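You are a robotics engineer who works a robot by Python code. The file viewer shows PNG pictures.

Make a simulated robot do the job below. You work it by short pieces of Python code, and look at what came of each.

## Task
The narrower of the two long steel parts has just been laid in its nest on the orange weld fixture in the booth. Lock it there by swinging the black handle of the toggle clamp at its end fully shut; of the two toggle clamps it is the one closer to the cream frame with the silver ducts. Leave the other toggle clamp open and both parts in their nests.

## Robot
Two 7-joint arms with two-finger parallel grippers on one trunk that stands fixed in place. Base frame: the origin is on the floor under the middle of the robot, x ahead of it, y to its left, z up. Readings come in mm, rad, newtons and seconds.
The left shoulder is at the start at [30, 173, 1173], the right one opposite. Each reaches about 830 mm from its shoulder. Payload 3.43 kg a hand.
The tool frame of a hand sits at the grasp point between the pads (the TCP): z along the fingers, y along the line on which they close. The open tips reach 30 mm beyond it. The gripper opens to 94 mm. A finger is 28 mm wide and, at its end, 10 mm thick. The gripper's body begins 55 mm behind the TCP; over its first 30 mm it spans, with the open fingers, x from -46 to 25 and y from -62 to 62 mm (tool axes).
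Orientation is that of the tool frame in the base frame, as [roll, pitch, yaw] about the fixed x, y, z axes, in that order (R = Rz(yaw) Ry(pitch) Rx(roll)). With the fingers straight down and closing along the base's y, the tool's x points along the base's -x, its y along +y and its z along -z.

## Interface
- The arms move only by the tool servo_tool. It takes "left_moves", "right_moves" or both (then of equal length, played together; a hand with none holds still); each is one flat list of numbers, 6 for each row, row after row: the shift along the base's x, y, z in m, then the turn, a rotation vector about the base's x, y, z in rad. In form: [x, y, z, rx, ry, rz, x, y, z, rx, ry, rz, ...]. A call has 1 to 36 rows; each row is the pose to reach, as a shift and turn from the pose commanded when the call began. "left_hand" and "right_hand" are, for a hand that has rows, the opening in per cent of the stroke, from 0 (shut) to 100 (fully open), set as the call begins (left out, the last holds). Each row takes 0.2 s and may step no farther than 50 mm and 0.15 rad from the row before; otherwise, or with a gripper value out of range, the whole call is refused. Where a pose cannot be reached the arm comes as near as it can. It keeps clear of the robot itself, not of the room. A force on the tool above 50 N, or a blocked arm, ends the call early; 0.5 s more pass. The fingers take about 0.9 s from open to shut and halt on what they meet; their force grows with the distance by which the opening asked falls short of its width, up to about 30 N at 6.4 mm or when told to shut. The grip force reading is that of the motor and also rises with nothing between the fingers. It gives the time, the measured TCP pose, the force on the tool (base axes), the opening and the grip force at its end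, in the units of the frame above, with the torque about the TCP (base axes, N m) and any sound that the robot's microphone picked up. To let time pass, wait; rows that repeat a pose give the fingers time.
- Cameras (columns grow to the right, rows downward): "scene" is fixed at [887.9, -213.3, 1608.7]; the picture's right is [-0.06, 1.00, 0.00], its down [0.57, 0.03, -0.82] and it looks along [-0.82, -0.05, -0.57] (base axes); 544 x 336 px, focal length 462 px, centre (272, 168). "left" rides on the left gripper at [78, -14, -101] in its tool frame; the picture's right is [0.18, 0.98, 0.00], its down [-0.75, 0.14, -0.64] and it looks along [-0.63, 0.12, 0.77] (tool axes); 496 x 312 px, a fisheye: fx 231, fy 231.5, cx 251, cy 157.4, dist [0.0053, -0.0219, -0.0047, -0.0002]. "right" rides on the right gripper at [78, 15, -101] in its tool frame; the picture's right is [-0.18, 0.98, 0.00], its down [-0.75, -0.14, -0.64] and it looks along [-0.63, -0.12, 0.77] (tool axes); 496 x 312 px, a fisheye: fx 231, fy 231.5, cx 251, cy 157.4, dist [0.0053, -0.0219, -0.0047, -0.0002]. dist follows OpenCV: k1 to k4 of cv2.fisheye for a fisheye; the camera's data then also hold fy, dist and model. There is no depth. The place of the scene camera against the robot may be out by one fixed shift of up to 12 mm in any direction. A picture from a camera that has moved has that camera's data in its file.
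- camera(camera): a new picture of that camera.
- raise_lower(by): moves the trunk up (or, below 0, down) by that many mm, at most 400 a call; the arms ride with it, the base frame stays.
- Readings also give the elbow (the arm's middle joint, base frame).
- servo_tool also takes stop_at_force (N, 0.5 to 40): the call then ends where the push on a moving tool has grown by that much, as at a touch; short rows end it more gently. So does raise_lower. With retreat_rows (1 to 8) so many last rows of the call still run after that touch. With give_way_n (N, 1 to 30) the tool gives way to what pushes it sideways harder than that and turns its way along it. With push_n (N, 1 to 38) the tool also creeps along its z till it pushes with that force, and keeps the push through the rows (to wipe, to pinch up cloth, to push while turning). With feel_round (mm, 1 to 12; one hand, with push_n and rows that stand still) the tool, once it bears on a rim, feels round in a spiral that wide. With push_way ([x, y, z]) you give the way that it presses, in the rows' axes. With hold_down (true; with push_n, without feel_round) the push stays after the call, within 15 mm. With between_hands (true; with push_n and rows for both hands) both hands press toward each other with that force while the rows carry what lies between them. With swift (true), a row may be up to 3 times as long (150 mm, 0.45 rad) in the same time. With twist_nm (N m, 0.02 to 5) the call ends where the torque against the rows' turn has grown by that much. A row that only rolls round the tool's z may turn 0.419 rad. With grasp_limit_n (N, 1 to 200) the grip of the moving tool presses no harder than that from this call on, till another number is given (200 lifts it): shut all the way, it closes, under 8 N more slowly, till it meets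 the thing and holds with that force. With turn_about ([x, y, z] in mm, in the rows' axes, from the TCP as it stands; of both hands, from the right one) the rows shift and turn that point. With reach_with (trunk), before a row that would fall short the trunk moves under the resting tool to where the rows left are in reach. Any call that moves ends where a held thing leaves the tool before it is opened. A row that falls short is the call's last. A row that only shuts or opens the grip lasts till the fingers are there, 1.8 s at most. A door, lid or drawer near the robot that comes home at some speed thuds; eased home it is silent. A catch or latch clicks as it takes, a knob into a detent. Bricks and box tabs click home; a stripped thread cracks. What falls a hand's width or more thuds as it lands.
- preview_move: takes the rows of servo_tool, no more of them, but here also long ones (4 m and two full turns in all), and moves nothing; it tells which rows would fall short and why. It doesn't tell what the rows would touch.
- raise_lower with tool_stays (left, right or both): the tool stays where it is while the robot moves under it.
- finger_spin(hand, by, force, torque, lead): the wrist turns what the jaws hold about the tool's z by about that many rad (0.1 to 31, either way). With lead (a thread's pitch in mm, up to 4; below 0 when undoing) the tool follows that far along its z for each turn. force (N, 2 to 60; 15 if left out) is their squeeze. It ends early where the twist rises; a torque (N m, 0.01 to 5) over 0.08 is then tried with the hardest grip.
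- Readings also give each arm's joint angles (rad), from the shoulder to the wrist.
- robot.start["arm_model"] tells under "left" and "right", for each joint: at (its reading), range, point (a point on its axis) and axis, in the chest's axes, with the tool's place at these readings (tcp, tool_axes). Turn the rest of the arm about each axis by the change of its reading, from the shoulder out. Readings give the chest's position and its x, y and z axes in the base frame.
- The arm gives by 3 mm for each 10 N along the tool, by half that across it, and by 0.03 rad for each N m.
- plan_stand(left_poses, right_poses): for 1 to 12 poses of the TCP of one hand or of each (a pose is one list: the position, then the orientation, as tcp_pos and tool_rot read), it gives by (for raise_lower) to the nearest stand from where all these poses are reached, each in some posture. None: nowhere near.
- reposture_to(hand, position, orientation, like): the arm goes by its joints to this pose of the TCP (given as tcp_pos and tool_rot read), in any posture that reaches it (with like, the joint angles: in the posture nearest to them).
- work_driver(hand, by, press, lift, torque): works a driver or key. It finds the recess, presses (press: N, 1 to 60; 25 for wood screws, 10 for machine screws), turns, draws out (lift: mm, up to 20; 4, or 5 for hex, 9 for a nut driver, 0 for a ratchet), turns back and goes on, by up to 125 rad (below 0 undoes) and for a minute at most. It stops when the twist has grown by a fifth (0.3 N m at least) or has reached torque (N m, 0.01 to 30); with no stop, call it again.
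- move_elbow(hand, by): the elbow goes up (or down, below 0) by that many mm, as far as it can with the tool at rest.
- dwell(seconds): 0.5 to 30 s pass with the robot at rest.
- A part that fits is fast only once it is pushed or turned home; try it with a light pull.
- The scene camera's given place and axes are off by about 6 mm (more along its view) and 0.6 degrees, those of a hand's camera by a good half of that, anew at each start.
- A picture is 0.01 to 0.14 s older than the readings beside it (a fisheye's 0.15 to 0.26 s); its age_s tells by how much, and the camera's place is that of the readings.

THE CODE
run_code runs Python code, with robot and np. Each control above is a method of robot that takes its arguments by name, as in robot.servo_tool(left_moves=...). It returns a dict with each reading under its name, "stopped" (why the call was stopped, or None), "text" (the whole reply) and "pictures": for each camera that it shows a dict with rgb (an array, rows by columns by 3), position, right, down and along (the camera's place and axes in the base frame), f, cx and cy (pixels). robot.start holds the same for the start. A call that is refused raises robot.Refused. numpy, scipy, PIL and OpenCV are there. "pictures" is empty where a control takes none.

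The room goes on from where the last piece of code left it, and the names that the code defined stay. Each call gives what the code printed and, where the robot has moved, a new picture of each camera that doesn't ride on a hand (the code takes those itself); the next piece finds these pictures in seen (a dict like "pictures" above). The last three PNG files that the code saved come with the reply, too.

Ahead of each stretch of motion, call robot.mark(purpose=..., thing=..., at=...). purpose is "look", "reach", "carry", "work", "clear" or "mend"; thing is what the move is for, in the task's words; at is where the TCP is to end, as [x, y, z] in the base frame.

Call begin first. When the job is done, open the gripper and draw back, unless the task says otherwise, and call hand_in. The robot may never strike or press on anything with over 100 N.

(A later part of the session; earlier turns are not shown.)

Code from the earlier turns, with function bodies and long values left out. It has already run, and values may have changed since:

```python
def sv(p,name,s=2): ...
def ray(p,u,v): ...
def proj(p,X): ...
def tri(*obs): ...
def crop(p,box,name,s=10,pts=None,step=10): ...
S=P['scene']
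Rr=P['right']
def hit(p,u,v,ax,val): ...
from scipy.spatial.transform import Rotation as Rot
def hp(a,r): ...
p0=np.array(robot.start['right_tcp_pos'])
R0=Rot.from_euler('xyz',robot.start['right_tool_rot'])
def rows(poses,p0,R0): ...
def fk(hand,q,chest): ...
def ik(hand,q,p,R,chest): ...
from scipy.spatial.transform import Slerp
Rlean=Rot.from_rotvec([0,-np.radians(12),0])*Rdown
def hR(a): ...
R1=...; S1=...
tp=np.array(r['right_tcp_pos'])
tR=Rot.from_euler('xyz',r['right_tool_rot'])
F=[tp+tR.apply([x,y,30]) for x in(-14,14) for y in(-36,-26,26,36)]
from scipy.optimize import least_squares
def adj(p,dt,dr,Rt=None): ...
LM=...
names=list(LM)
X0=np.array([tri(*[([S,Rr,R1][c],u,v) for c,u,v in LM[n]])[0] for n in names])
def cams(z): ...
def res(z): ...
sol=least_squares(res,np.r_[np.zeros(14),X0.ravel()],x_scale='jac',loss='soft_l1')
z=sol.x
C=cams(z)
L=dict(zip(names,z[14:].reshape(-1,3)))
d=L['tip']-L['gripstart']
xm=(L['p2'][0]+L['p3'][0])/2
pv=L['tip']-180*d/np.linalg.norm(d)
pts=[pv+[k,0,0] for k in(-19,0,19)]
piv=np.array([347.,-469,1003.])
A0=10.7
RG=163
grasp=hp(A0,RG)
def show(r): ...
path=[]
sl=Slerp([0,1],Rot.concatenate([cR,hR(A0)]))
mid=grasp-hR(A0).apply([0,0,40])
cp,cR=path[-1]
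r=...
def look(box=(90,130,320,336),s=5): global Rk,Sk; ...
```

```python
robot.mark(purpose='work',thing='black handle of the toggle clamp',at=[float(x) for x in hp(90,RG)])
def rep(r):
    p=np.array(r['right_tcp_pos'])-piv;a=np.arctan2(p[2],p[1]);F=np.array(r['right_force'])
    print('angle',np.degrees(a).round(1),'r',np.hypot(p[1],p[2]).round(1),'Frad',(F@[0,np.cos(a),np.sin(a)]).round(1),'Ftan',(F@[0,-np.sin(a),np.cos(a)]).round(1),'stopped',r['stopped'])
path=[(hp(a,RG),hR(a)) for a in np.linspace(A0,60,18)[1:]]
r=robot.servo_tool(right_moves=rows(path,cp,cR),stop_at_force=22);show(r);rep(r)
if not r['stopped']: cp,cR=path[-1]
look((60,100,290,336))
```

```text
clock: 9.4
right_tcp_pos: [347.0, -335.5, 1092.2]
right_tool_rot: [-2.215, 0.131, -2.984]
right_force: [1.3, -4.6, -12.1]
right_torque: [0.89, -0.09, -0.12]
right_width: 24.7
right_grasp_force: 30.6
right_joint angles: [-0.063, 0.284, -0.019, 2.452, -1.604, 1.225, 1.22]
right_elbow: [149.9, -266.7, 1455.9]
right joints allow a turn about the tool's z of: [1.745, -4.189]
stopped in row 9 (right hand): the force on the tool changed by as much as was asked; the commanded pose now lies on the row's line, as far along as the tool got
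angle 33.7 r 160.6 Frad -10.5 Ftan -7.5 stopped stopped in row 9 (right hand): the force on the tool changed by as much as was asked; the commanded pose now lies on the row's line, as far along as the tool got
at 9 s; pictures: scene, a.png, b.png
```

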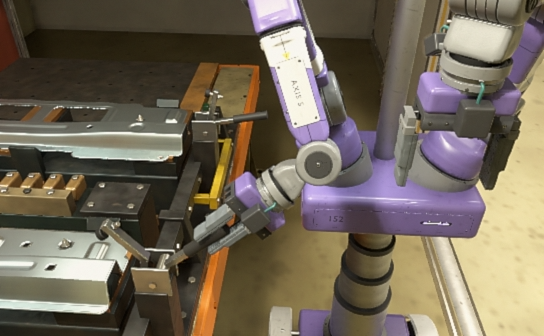

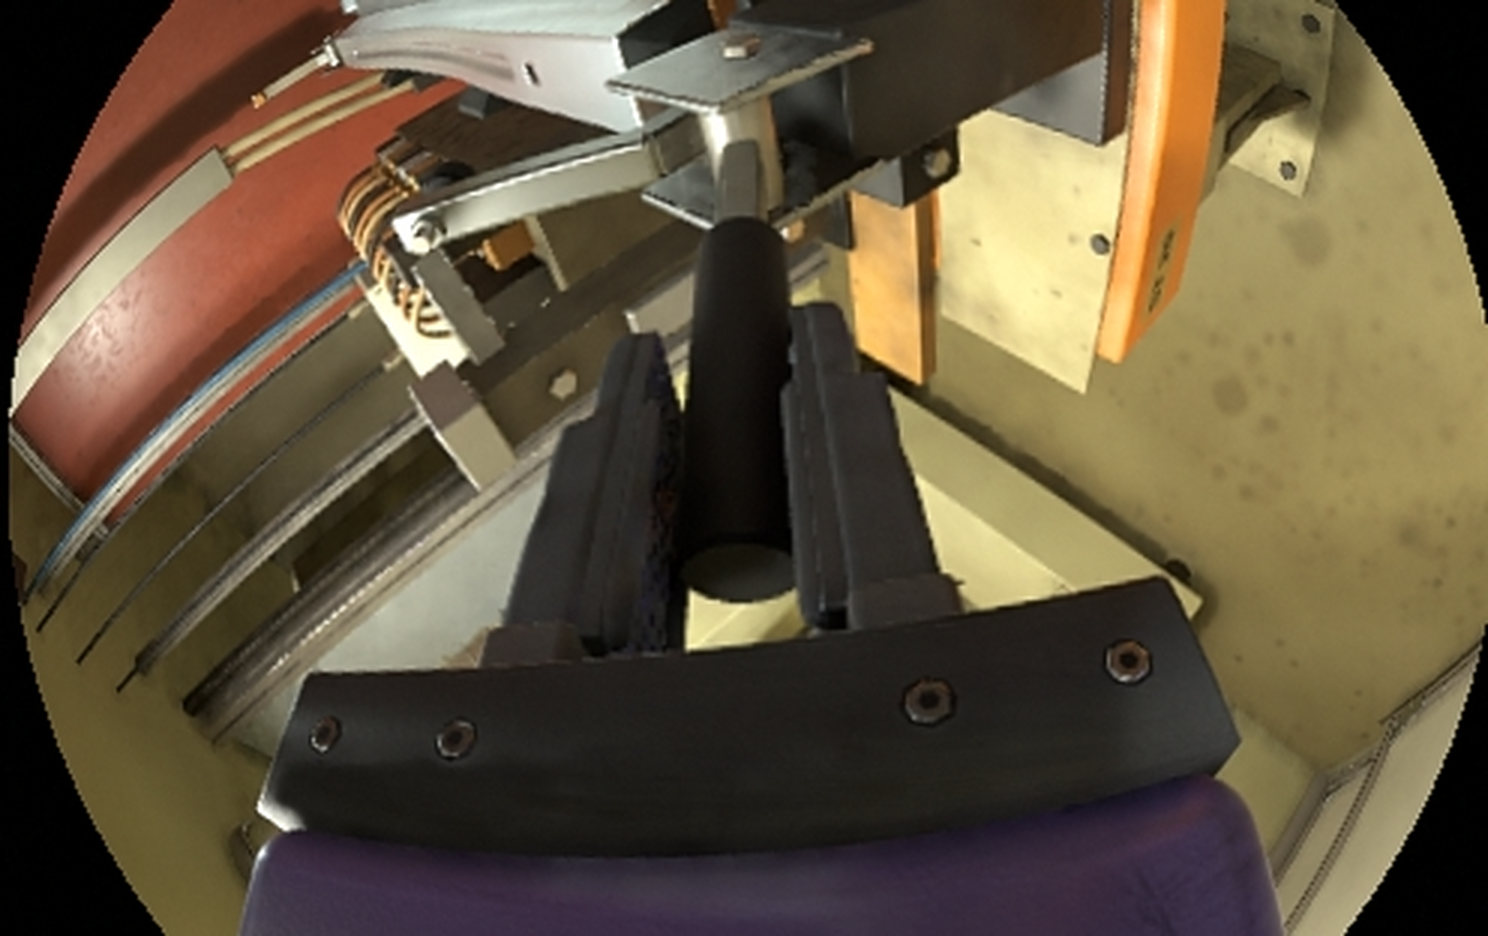

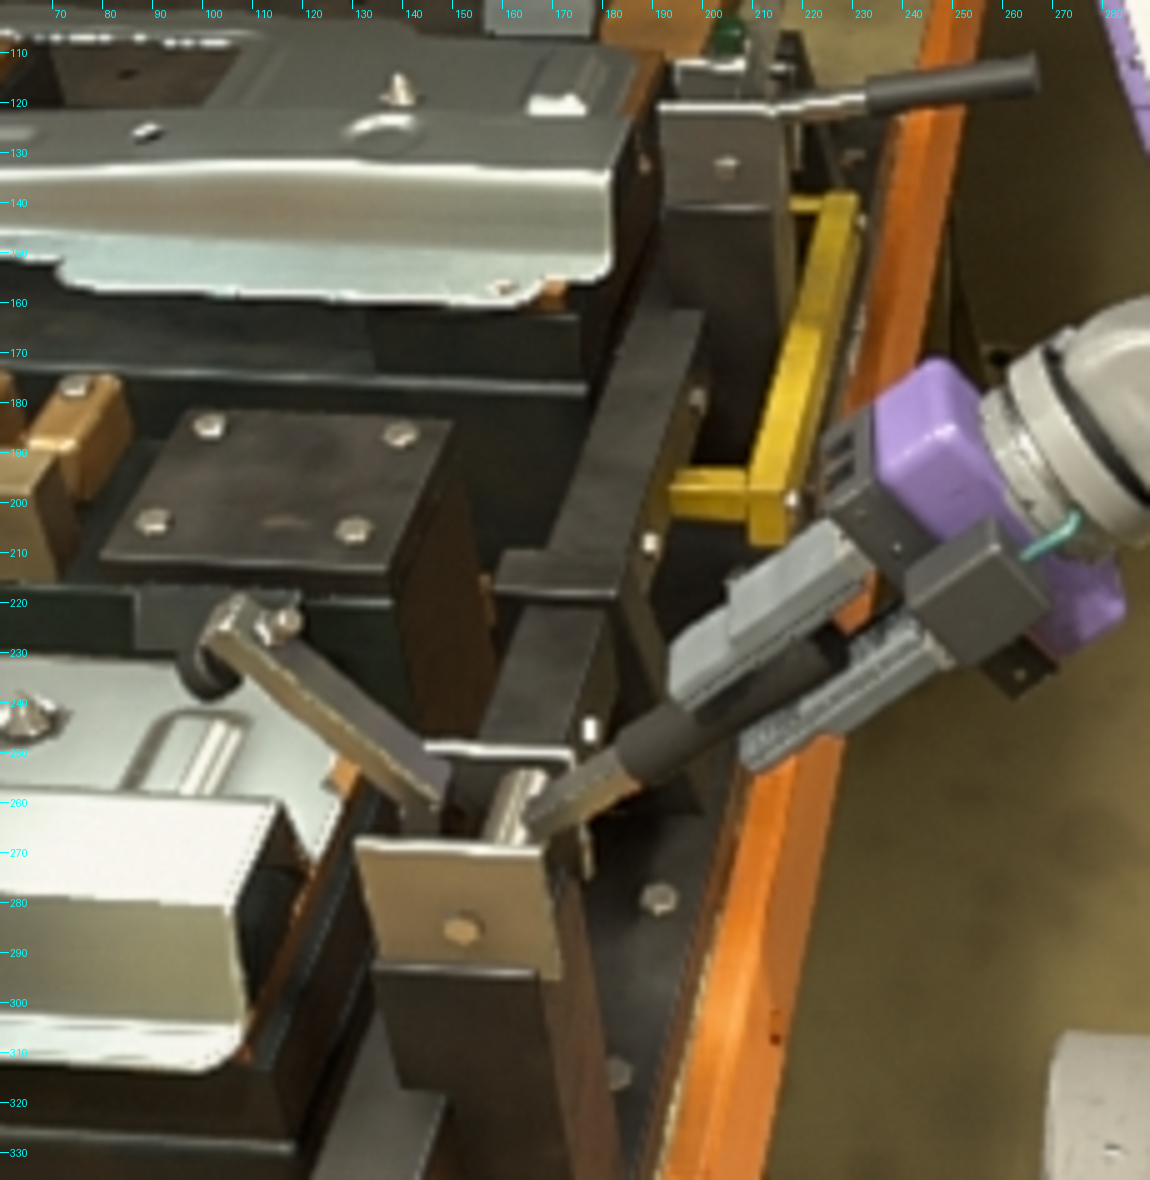

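```python
tp2=np.array(r['right_tcp_pos']);tR2=Rot.from_euler('xyz',r['right_tool_rot'])
Cs=adj(Sk,z[0:3],z[3:6]);Cr=adj(Rk,z[6:9],z[9:12],tR2)
print('tool angle',np.degrees((tR2*Rlean.inv()).as_rotvec())+[90,0,0])
print('hub',tri((Cs,162.5,263.5),(Cr,246,53)),hit(Cs,162.5,263.5,0,347.5))
print('gripstart',hit(Cs,186,251.3,0,347.5),'tip',hit(Cs,226.5,228.5,0,347.5))
for y in(-440,-436,-433,-430,-426):
    c=np.array([y,1033.6+(y+307.8)*np.tan(np.radians(10.7))])
    print(c.round(1),np.linalg.norm(c-[-307.8,1033.6]).round(1),np.linalg.norm(c-tp2[1:]).round(1),np.degrees(np.arctan2(*(tp2[1:]-c)[::-1])).round(1))
pv=np.array([347.5,-434,1009.7])
pts=[pv+[k,10*np.cos(a),10*np.sin(a)] for k in(-18,18) for a in np.arange(0,6.28,.785)]
crop(Cs,(125,225,215,300),'a.png',12,pts=pts);crop(Cr,(195,0,300,95),'b.png',10,pts=pts)
```

```text
tool angle [ 3.75576910e+01  3.54113464e-02 -6.06100921e-01]
hub (array([ 348.8, -432.8, 1014. ]), [1.9, 1.9]) [ 347.5 -434.3 1014.5]
gripstart [ 347.5 -389.6 1046.9] tip [ 347.5 -317.4 1102.8]
[-440.  1008.6] 134.5 133.8 38.7
[-436.  1009.4] 130.5 130.2 39.5
[-433.  1009.9] 127.4 127.6 40.2
[-430.  1010.5] 124.4 124.9 40.8
[-426.  1011.3] 120.3 121.4 41.8
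at 9 s; pictures: a.png, b.png
```

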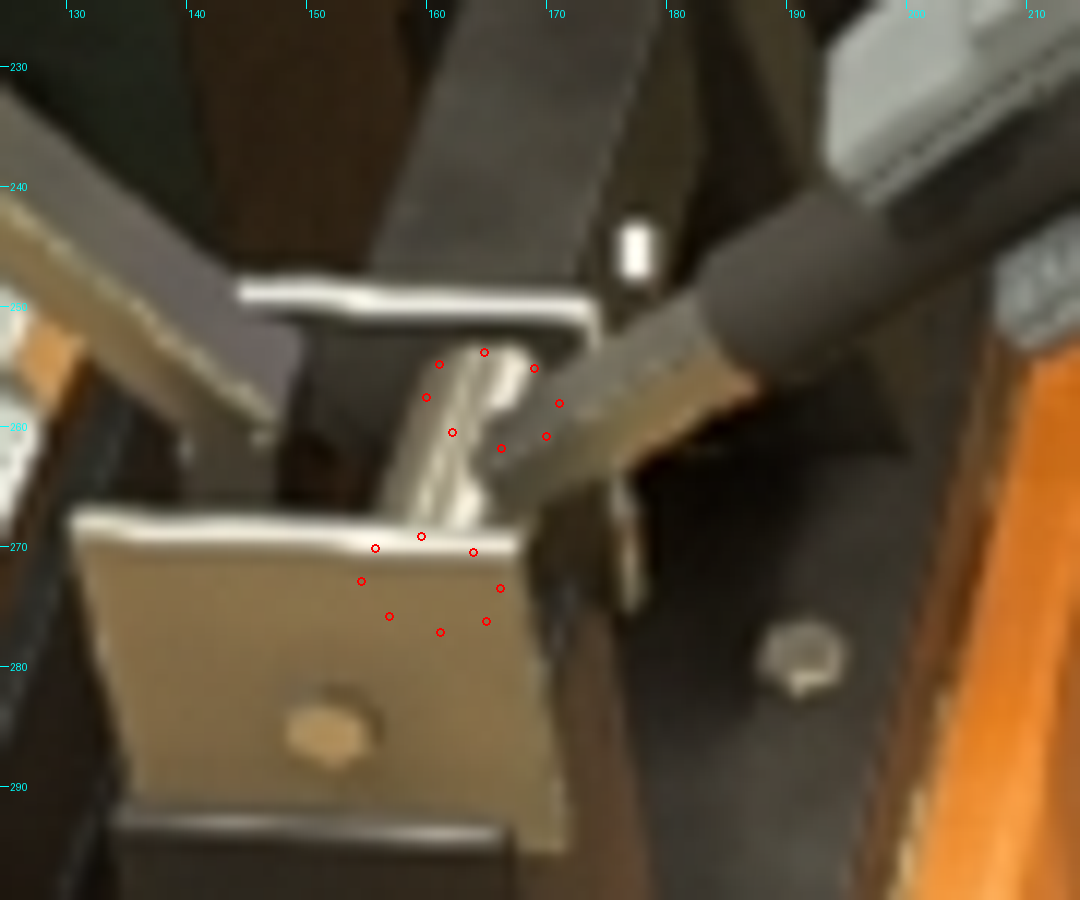

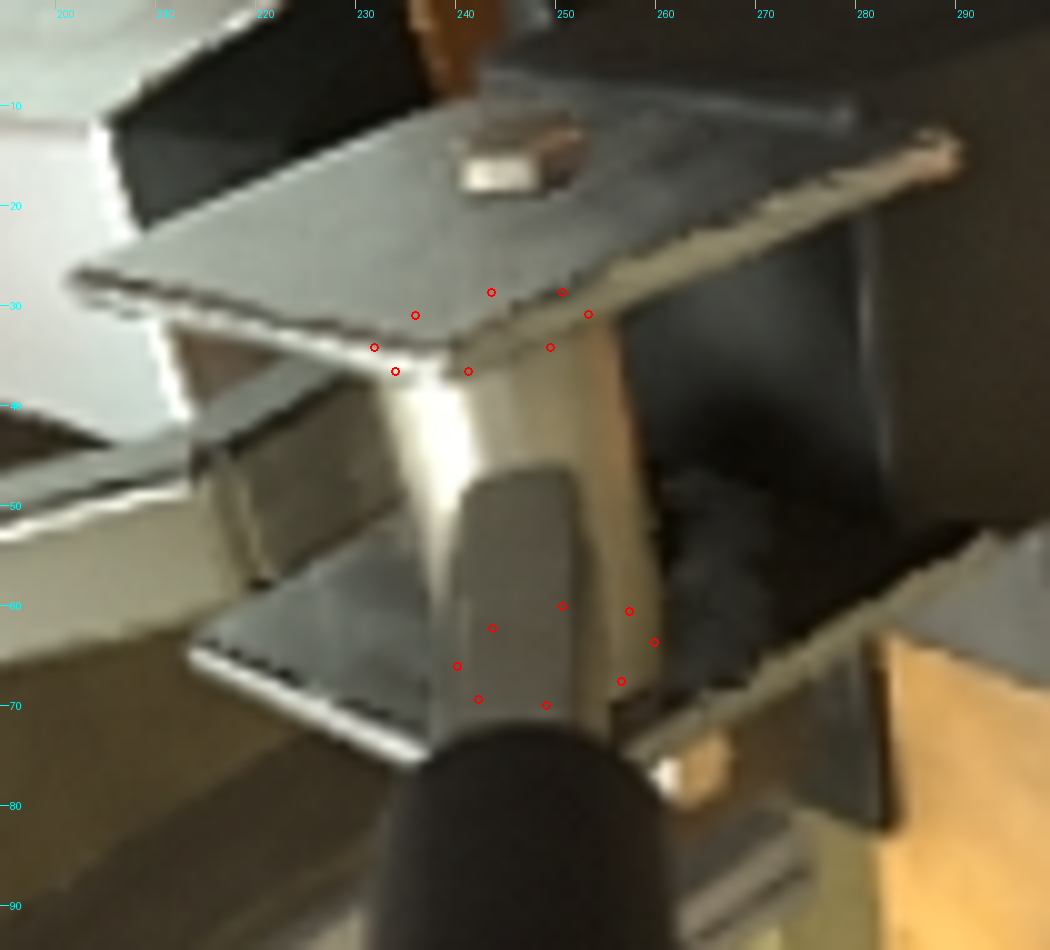

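```python
cp,cR=hp(34.6,163),hR(35.3)
piv=np.array([347.3,-434.5,1009.7]);RG=128.6
robot.mark(purpose='work',thing='black handle of the toggle clamp',at=[float(x) for x in hp(90,RG)])
path=[(hp(a,RG),hR(a)) for a in np.linspace(42,70,14)]
r=robot.servo_tool(right_moves=rows(path,cp,cR),stop_at_force=25);show(r);rep(r)
def ta(r): print('tool angle',(np.degrees((Rot.from_euler('xyz',r['right_tool_rot'])*Rlean.inv()).as_rotvec())+[90,0,0]).round(1))
ta(r)
if not r['stopped']: cp,cR=path[-1]
look((40,130,250,336))
```

```text
clock: 12.6
right_tcp_pos: [346.6, -387.7, 1129.7]
right_tool_rot: [-2.803, 0.196, -3.069]
right_force: [1.5, 0.3, -2.7]
right_torque: [0.16, 0.1, 0.11]
right_width: 24.7
right_grasp_force: 30.2
right_joint angles: [0.141, -0.047, -0.169, 2.204, -0.906, 0.738, 0.23]
right_elbow: [47.6, -290.1, 1473.0]
right joints allow a turn about the tool's z of: [2.793, -3.142]
angle 68.7 r 128.8 Frad -2.4 Ftan -1.3 stopped None
tool angle [71.   0.1  0.2]
at 13 s; pictures: scene, a.png, b.png
```

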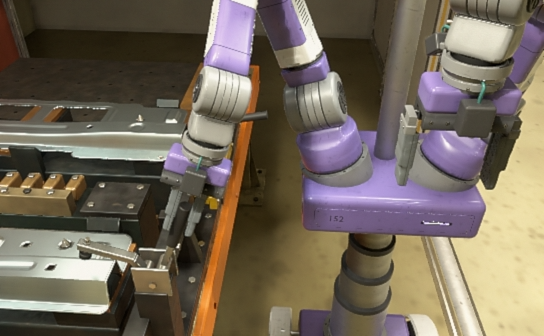

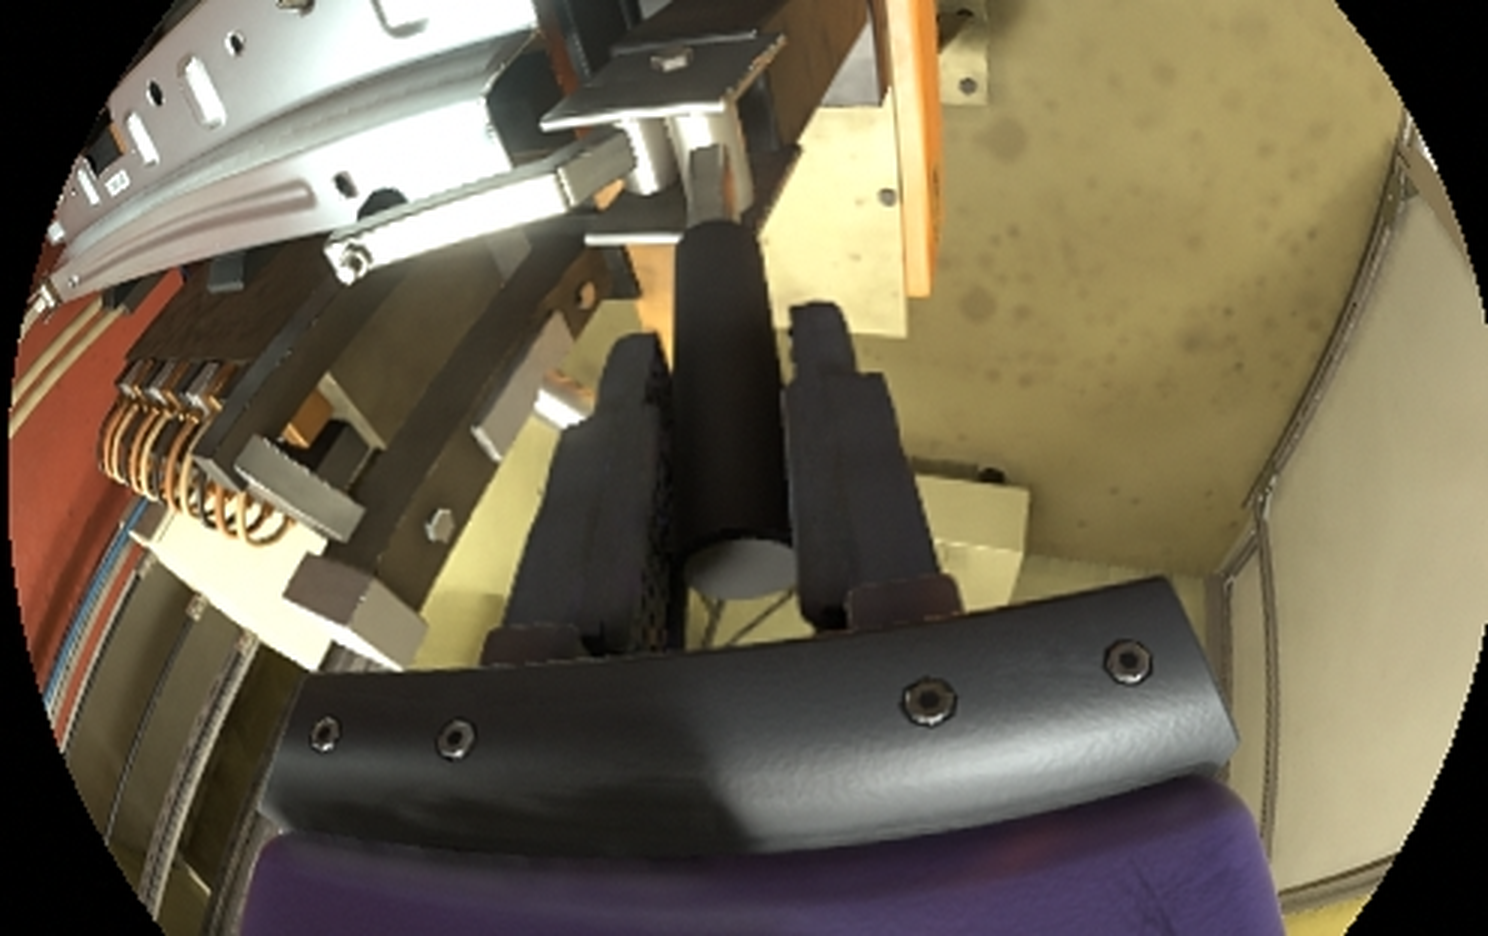

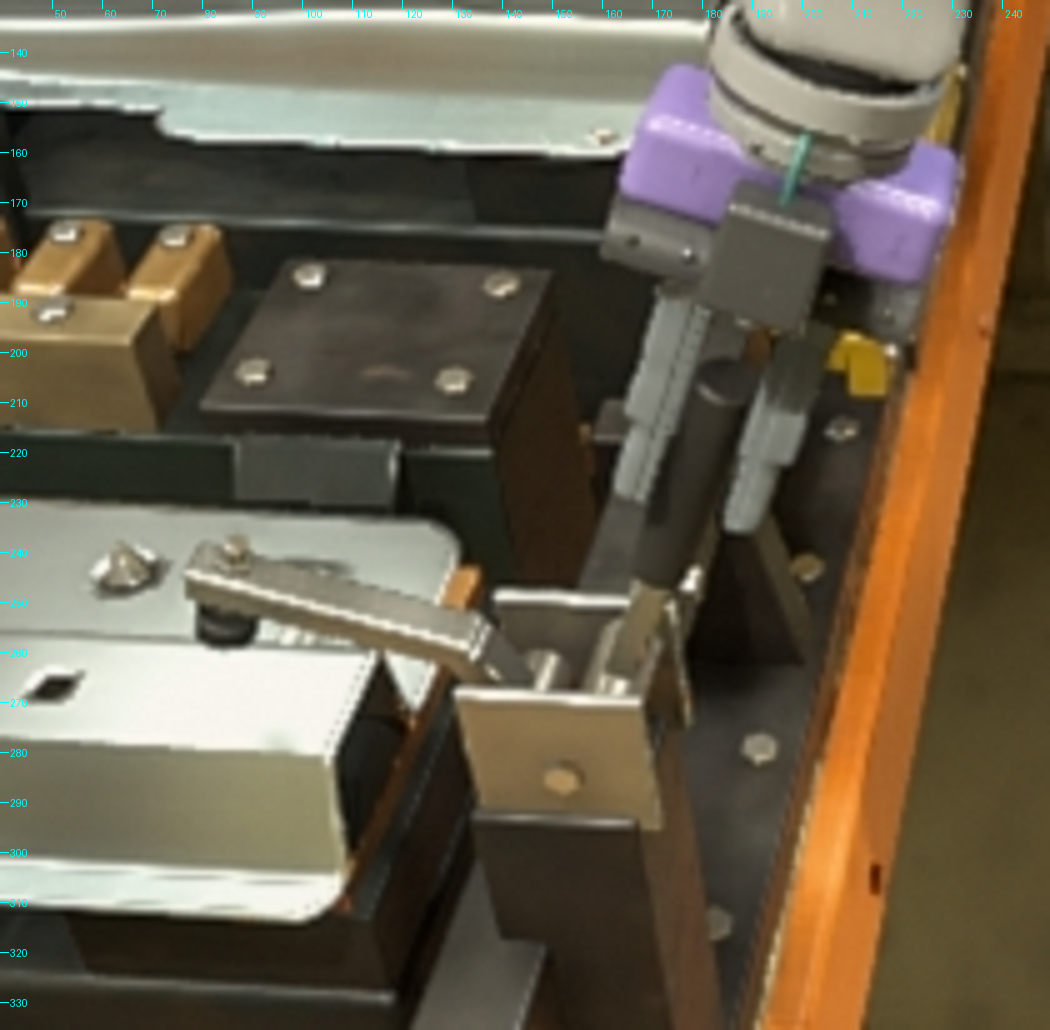

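```python
cp=hp(68.9,129.5);cp[0]=346.5;cR=hR(70.7)
robot.mark(purpose='work',thing='black handle of the toggle clamp',at=[float(x) for x in hp(105,RG)])
angs=np.linspace(70.5,112,28)
path=[(hp(a,RG),hR(a+.5)) for a in angs]
r=robot.servo_tool(right_moves=rows(path,cp,cR),stop_at_force=30);show(r);rep(r);ta(r)
if not r['stopped']: cp,cR=path[-1]
look((40,130,250,336))
```

```text
clock: 18.7
right_tcp_pos: [346.4, -480.9, 1128.8]
right_tool_rot: [2.749, 0.195, 3.07]
right_force: [-1.2, 5.3, 2.2]
right_torque: [-0.12, -0.04, 0.16]
right_width: 24.7
right_grasp_force: 29.9
right_joint angles: [0.529, 0.284, -0.408, 1.546, 0.318, 1.248, -1.007]
right_elbow: [128.4, -344.0, 1428.6]
right joints allow a turn about the tool's z of: [4.538, -2.094]
angle 111.3 r 127.8 Frad 0.1 Ftan -5.7 stopped None
tool angle [112.    0.    0.5]
at 19 s; pictures: scene, a.png, b.png
```

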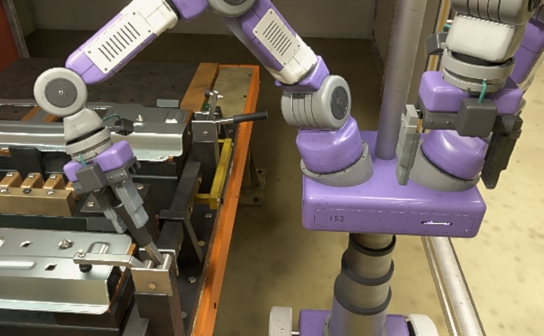

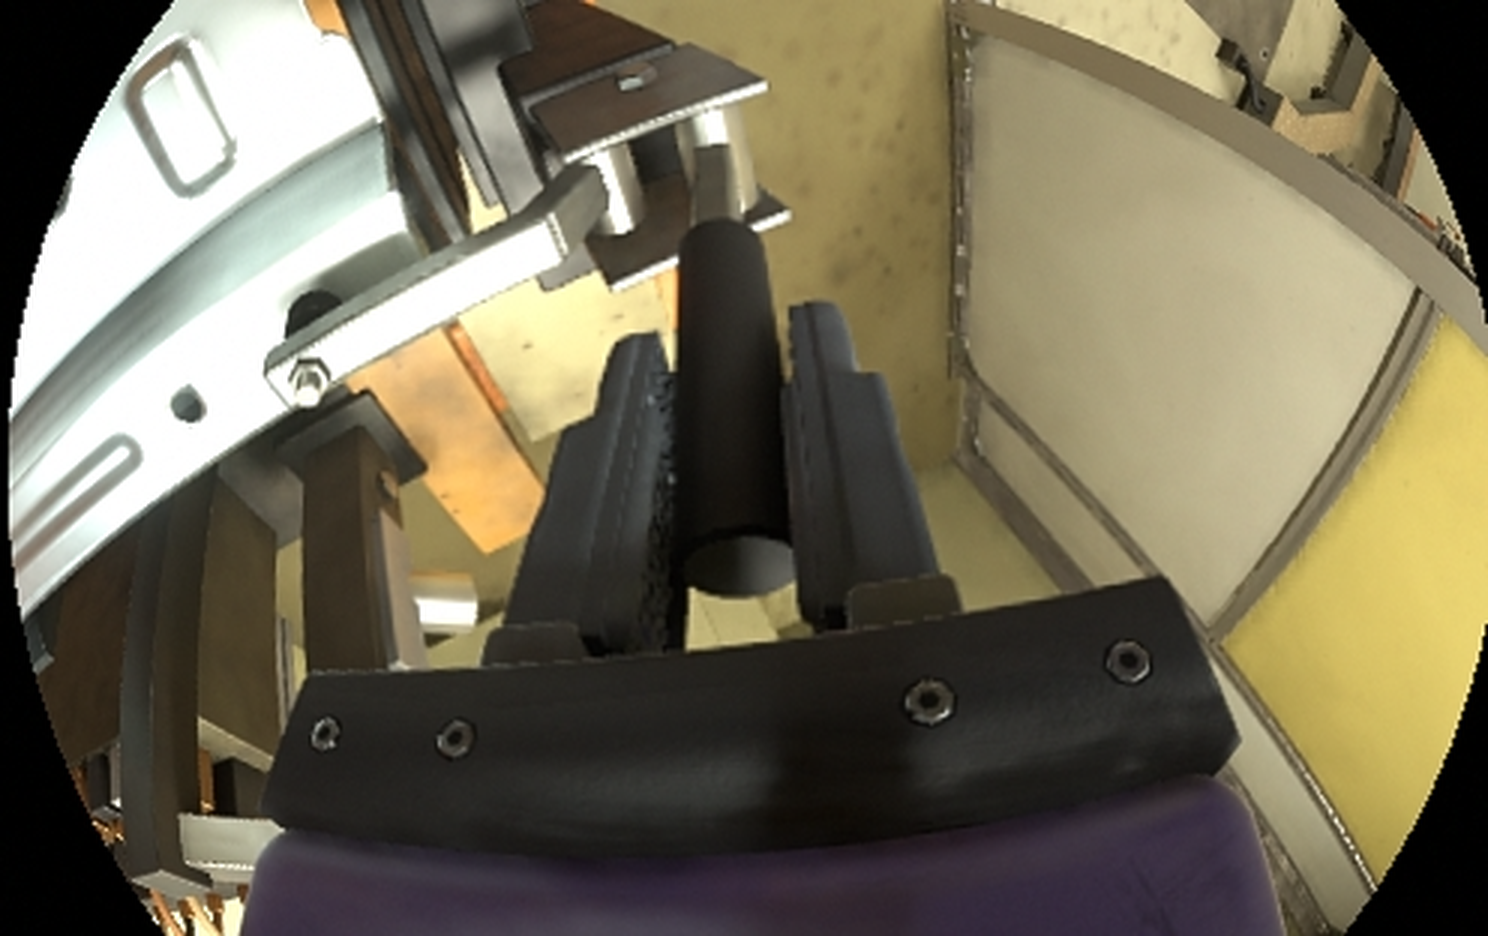

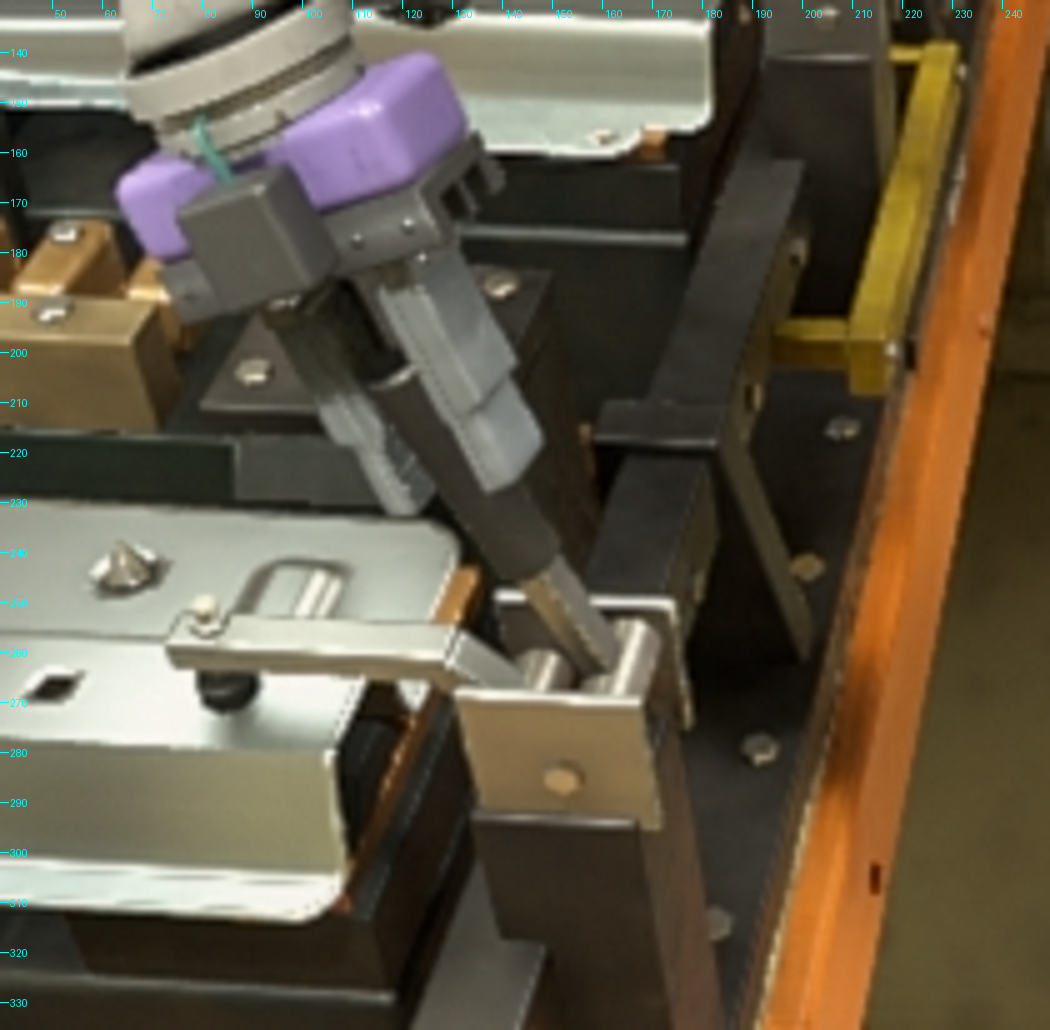

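```python
cp=hp(111.7,127.9);cp[0]=346.6;cR=hR(112.3);RG=128
angs=np.linspace(113,138,21)
path=[(hp(a,RG),hR(a+.5)) for a in angs]
t=robot.preview_move(right_moves=rows(path,cp,cR))['text'];print(t)
if 'every row is in reach' in t:
    robot.mark(purpose='work',thing='black handle of the toggle clamp',at=[float(x) for x in hp(130,RG)])
    r=robot.servo_tool(right_moves=rows(path,cp,cR),stop_at_force=28);show(r);rep(r);ta(r)
    if not r['stopped']: cp,cR=path[-1]
    look((0,130,210,336))
```

```text
every row is in reach
clock: 20.4
right_tcp_pos: [346.7, -480.5, 1128.8]
right_tool_rot: [2.724, 0.204, 3.091]
right_force: [-6.3, 15.6, -4.1]
right_torque: [-1.41, -0.12, 0.05]
right_width: 24.3
right_grasp_force: 29.5
right_joint angles: [0.546, 0.3, -0.401, 1.525, 0.337, 1.281, -1.045]
right_elbow: [129.3, -348.9, 1426.8]
right joints allow a turn about the tool's z of: [4.538, -2.094]
stopped in row 6 (right hand): the force on the tool changed by as much as was asked; the commanded pose now lies on the row's line, as far along as the tool got
angle 111.1 r 127.7 Frad -9.4 Ftan -13.1 stopped stopped in row 6 (right hand): the force on the tool changed by as much as was asked; the commanded pose now lies on the row's line, as far along as the tool got
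tool angle [113.4  -0.3   2.1]
at 20 s; pictures: scene, a.png, b.png
```

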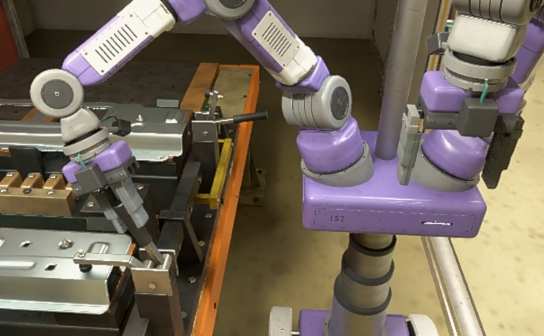

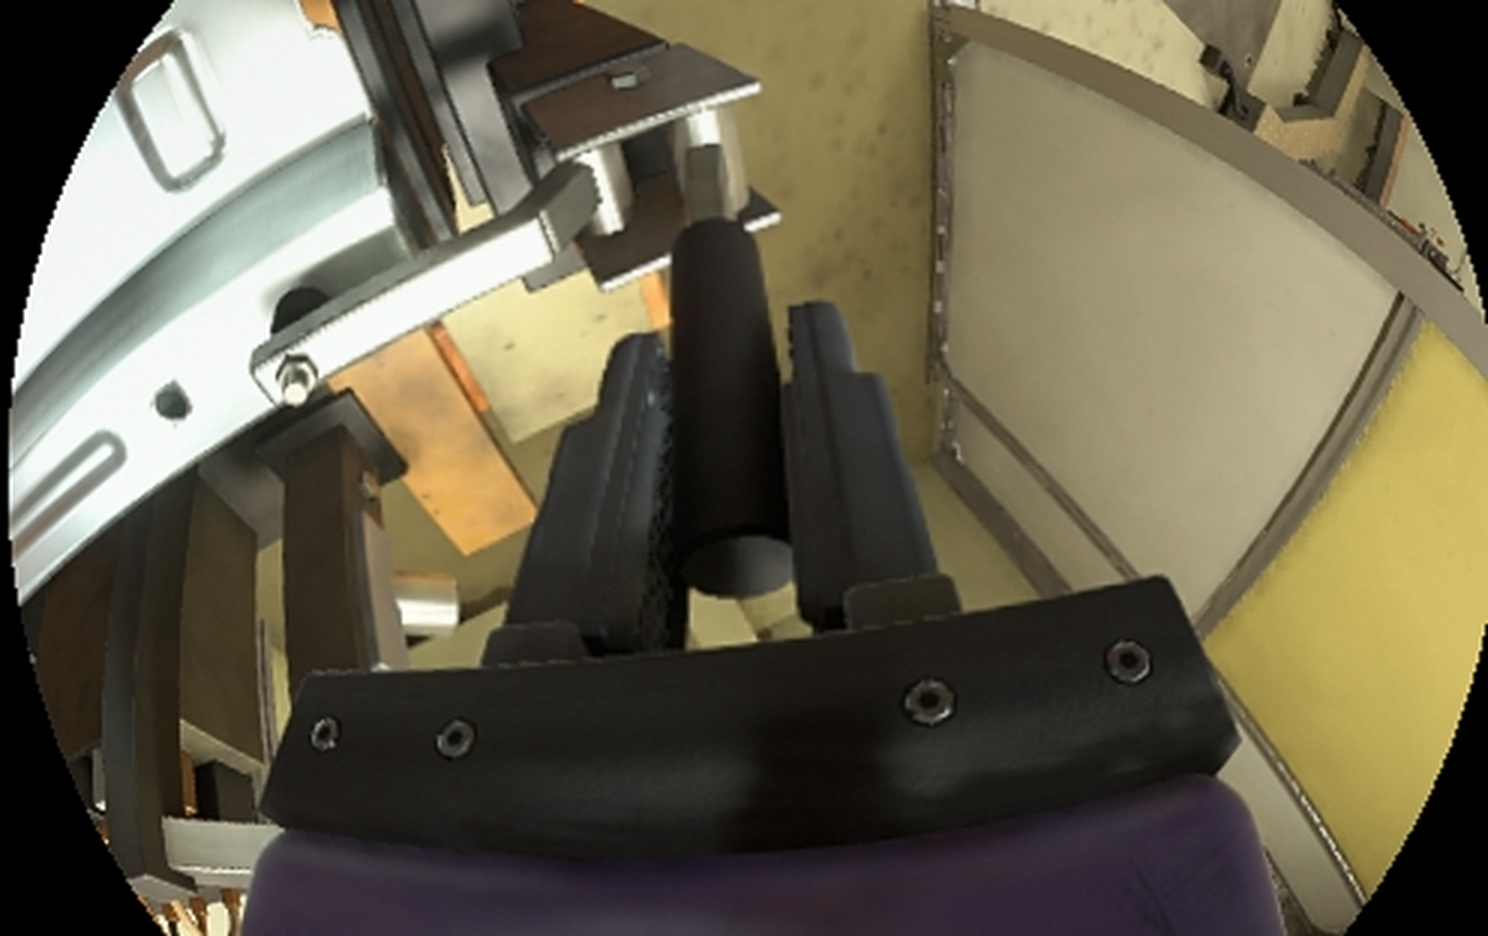

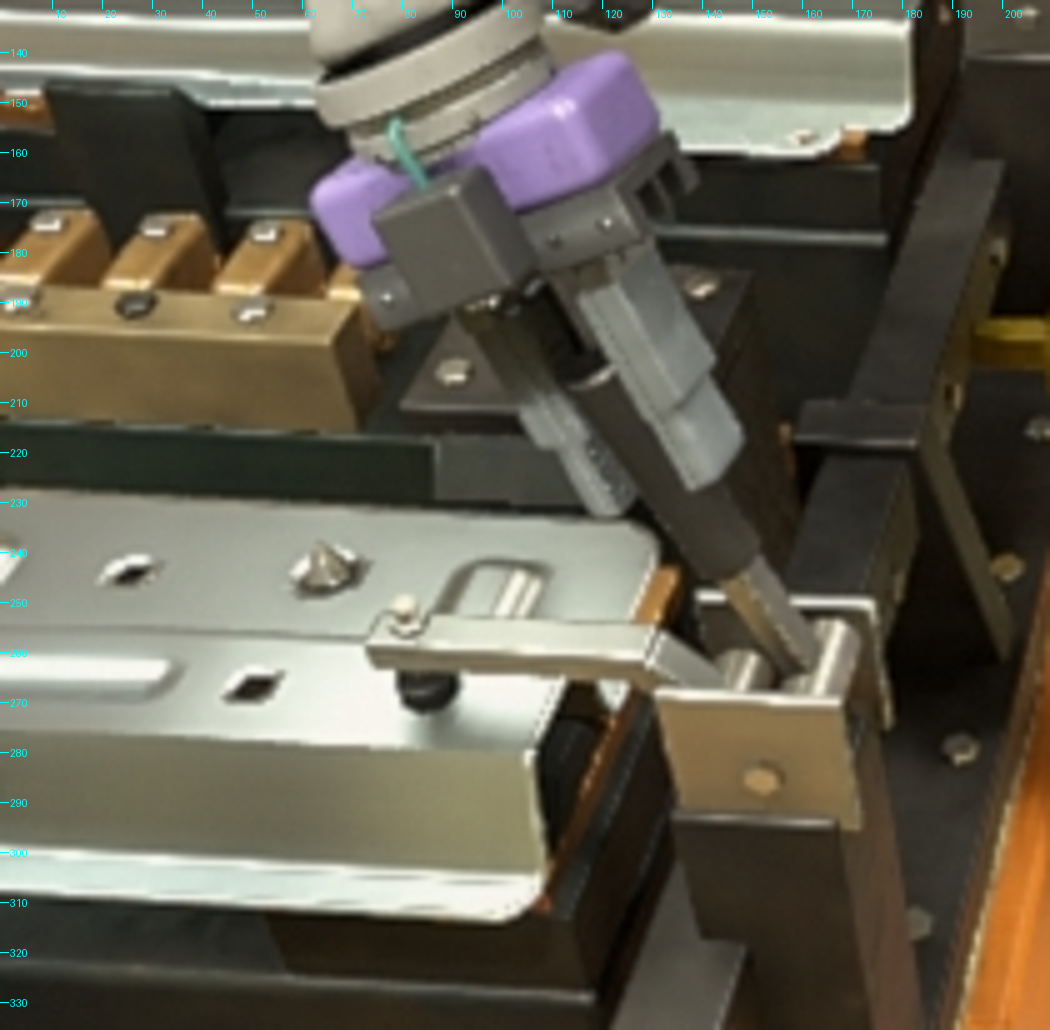

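```python
print(r['text']);print([k for k in r])
tp3=np.array(r['right_tcp_pos']);tR3=Rot.from_euler('xyz',r['right_tool_rot'])
Cs=adj(Sk,z[0:3],z[3:6]);Cr=adj(Rk,z[6:9],z[9:12],tR3)
for nm,a,b in [('open',(166.3,264),(172.8,231.5)),('40',(147,259.5),(101.5,226)),('69',(133,258.5),(76.5,243)),('111',(128.5,260.2),(72.8,258.5))]:
    A,B=hit(Cs,*a,0,355),hit(Cs,*b,0,355);d=B-A;print(nm,A,B,np.degrees(np.arctan2(d[2],-d[1])).round(1))
print('part top',tri((C[0],115,260),(C[1],179,89)),tri((C[0],105.5,280.5),(C[1],187.5,115.5)),tri((C[0],50,266.5),(C[1],133.7,117.5),(Cr,57,133.5)))
print('pad bottom front',hit(Cs,84.5,271.7,0,357.5))
crop(Cs,(55,230,185,300),'a.png',11);crop(Cr,(50,40,270,160),'b.png',7)
```

```text
clock: 20.4
left_tcp_pos: [428.7, -28.2, 1303.6]
left_tool_rot: [-3.139, -0.001, -3.141]
left_force: [-0.8, 1.1, -0.1]
left_torque: [-0.02, 0.0, -0.01]
left_width: 94.1
left_grasp_force: 0.0
left_joint angles: [-0.646, 0.567, 0.017, 1.143, -0.284, 1.649, 0.672]
left_elbow: [189.7, 144.2, 1448.7]
right_tcp_pos: [346.7, -480.5, 1128.8]
right_tool_rot: [2.724, 0.204, 3.091]
right_force: [-6.3, 15.6, -4.1]
right_torque: [-1.41, -0.12, 0.05]
right_width: 24.3
right_grasp_force: 29.5
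right_joint angles: [0.546, 0.3, -0.401, 1.525, 0.337, 1.281, -1.045]
right_elbow: [129.3, -348.9, 1426.8]
right joints allow a turn about the tool's z of: [4.538, -2.094]
trunk travel left (down, up): [-290.0, 120.0]
chest position: [-1.2, 2.0, 1172.8]
chest axes: [[1.0, 0.0, 0.0004], [0.0, 1.0, -0.0019], [-0.0004, 0.0019, 1.0]]
stopped in row 6 (right hand): the force on the tool changed by as much as was asked; the commanded pose now lies on the row's line, as far along as the tool got
['stopped', 'text', 'clock', 'left_tcp_pos', 'left_tool_rot', 'left_force', 'left_torque', 'left_width', 'left_grasp_force', 'left_joint angles', 'left_elbow', 'right_tcp_pos', 'right_tool_rot', 'right_force', 'right_torque', 'right_width', 'right_grasp_force', 'right_joint angles', 'right_elbow', "right joints allow a turn about the tool's z of", 'trunk travel left (down, up)', 'chest position', 'chest axes', 'stopped in row 6 (right hand)', 'pictures']
open [ 355.  -424.8 1021.9] [ 355.  -404.1 1098.3] 105.2
40 [ 355.  -457.  1030.8] [ 355.  -520.6 1103.9] 49.0
69 [ 355.  -481.1 1031.7] [ 355.  -572.2 1062.8] 18.8
111 [ 355.  -489.8 1027. ] [ 355. -588. 1025.] -1.2
part top (array([ 320.6, -530.9,  988.4]), [1.9, 1.9]) (array([ 372.6, -530.1,  992.7]), [0.7, 0.7]) (array([ 348.1, -638.9,  993.5]), [1.6, 1.8, 1.5])
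pad bottom front [ 357.5 -573.3  995.7]
at 20 s; pictures: a.png, b.png
```

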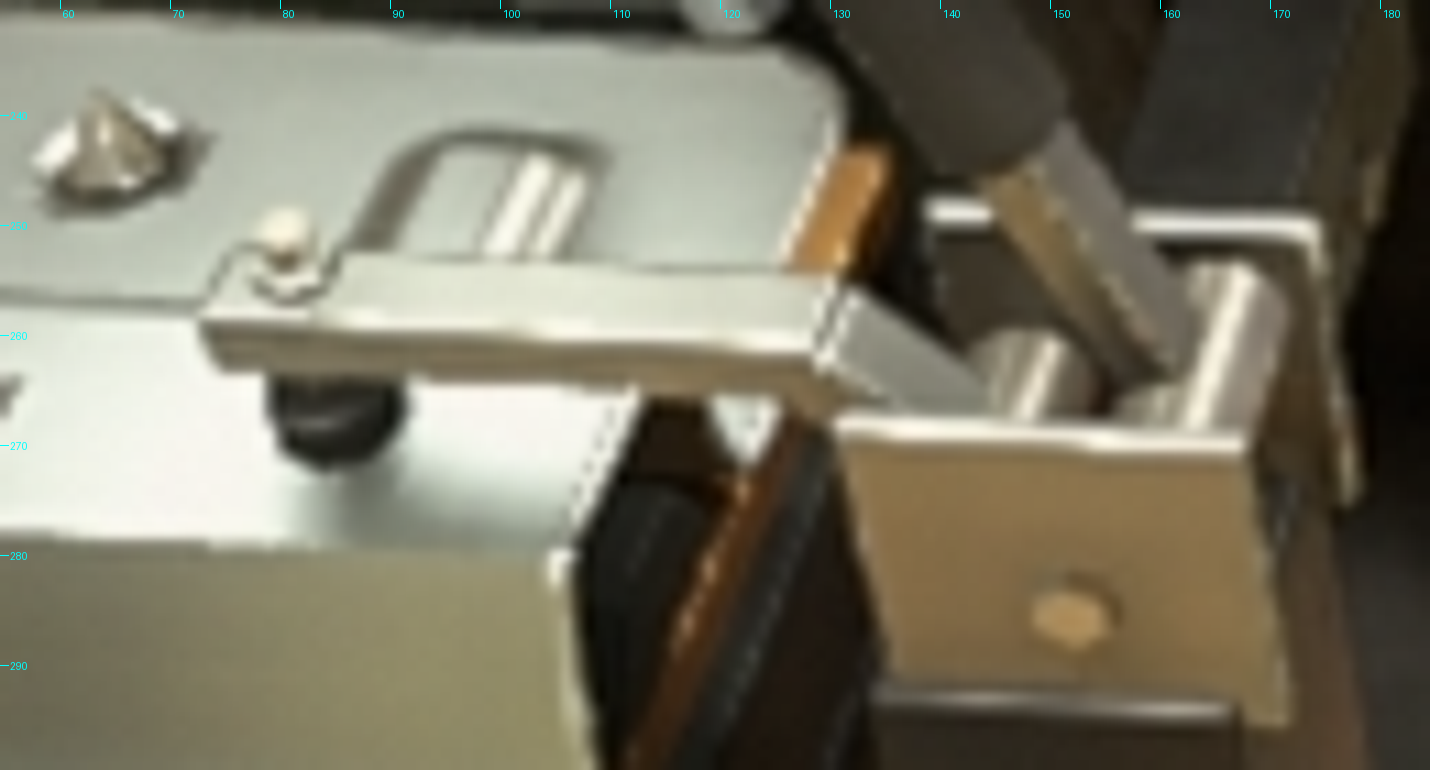

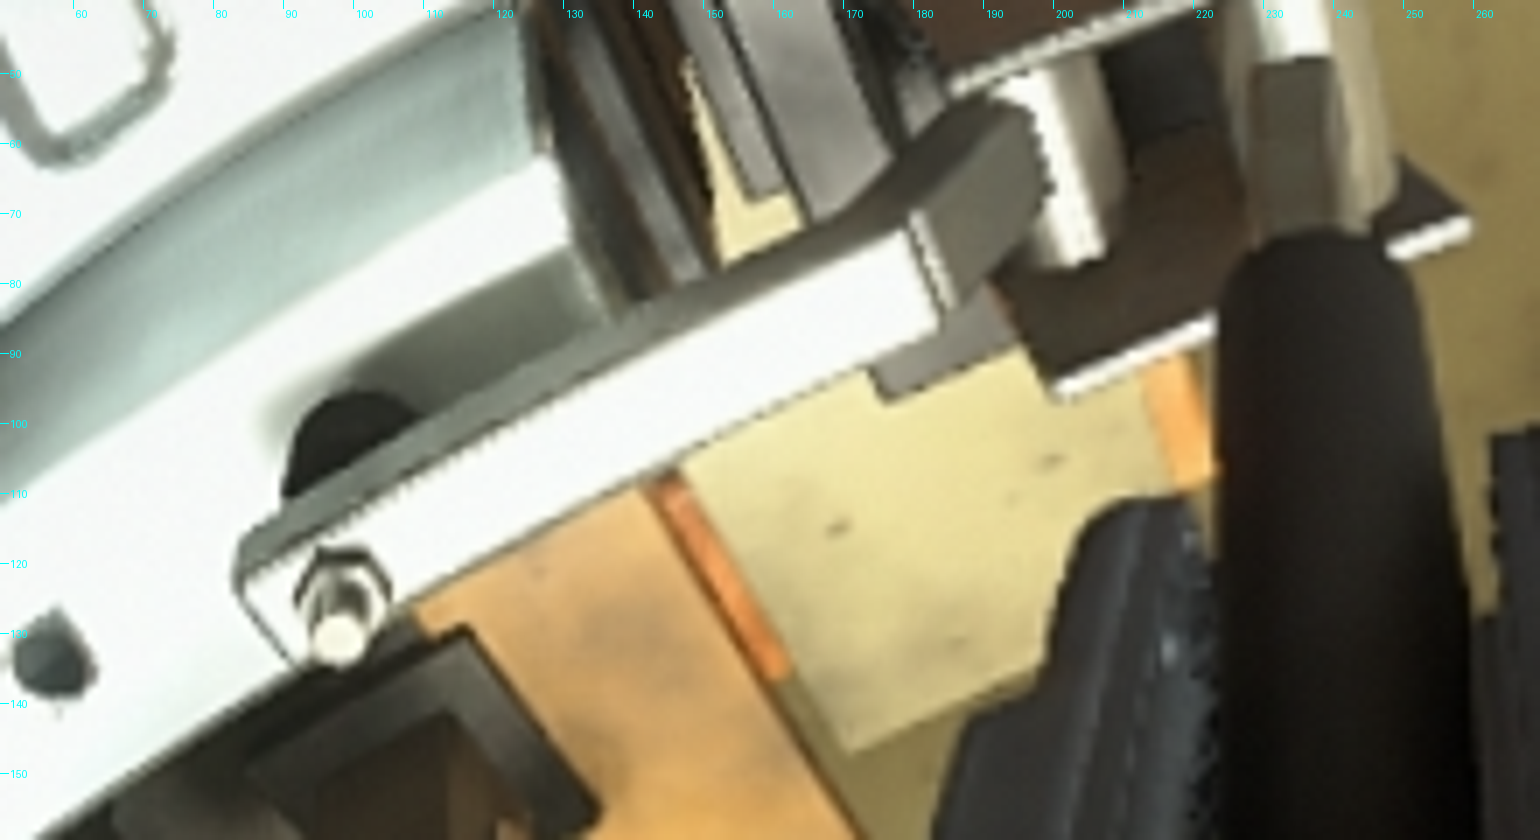

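```python
Sheld=Sk
cp=hp(112,130);cp[0]=347.5;cR=hR(115)
end=np.array([315,-505,1255.]);mid=hp(111,215)+np.array([-16,0,0])
path=[(cp,cR)]*3
for s in [.05,.16,.32,.5,.68,.84,.95,1]:
    path.append(((1-s)**2*cp+2*s*(1-s)*mid+s*s*end,hR(115-15*s)))
robot.mark(purpose='clear',thing='black handle of the toggle clamp',at=[float(x) for x in end])
r=robot.servo_tool(right_moves=[0]*6,right_hand=80);show(r)
if r['right_width']>60:
    r=robot.servo_tool(right_moves=rows(path[3:],cp,cR));show(r)
look((0,60,290,336),4)
crop(Sk,(55,190,185,300),'c.png',9)
```

```text
clock: 22.2
right_tcp_pos: [346.5, -481.4, 1129.0]
right_tool_rot: [2.738, 0.203, 3.105]
right_force: [-0.5, 0.4, 0.3]
right_mean force: [0.51, 0.57, -1.55]
right_torque: [-0.02, -0.03, 0.0]
right_width: 75.0
right_grasp_force: 0.0
right_joint angles: [0.538, 0.29, -0.401, 1.536, 0.319, 1.271, -1.044]
right_elbow: [128.0, -348.0, 1427.5]
right hand out of reach, approached as far as the arm can: row 1 (row 1: the arm can't take that pose from this posture; short by 0.0 mm and 0.052 rad)
right joints allow a turn about the tool's z of: [4.538, -2.094]
clock: 24.2
right_tcp_pos: [315.4, -506.7, 1250.3]
right_tool_rot: [2.998, 0.212, -3.13]
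right_force: [0.7, 1.1, -0.1]
right_torque: [0.01, 0.0, -0.03]
right_width: 75.0
right_grasp_force: 0.0
right_joint angles: [0.424, 0.065, -0.396, 1.41, 0.042, 1.386, -0.883]
right_elbow: [70.7, -315.3, 1462.2]
right joints allow a turn about the tool's z of: [3.84, -2.094]
at 24 s; pictures: scene, a.png, b.png, c.png
```

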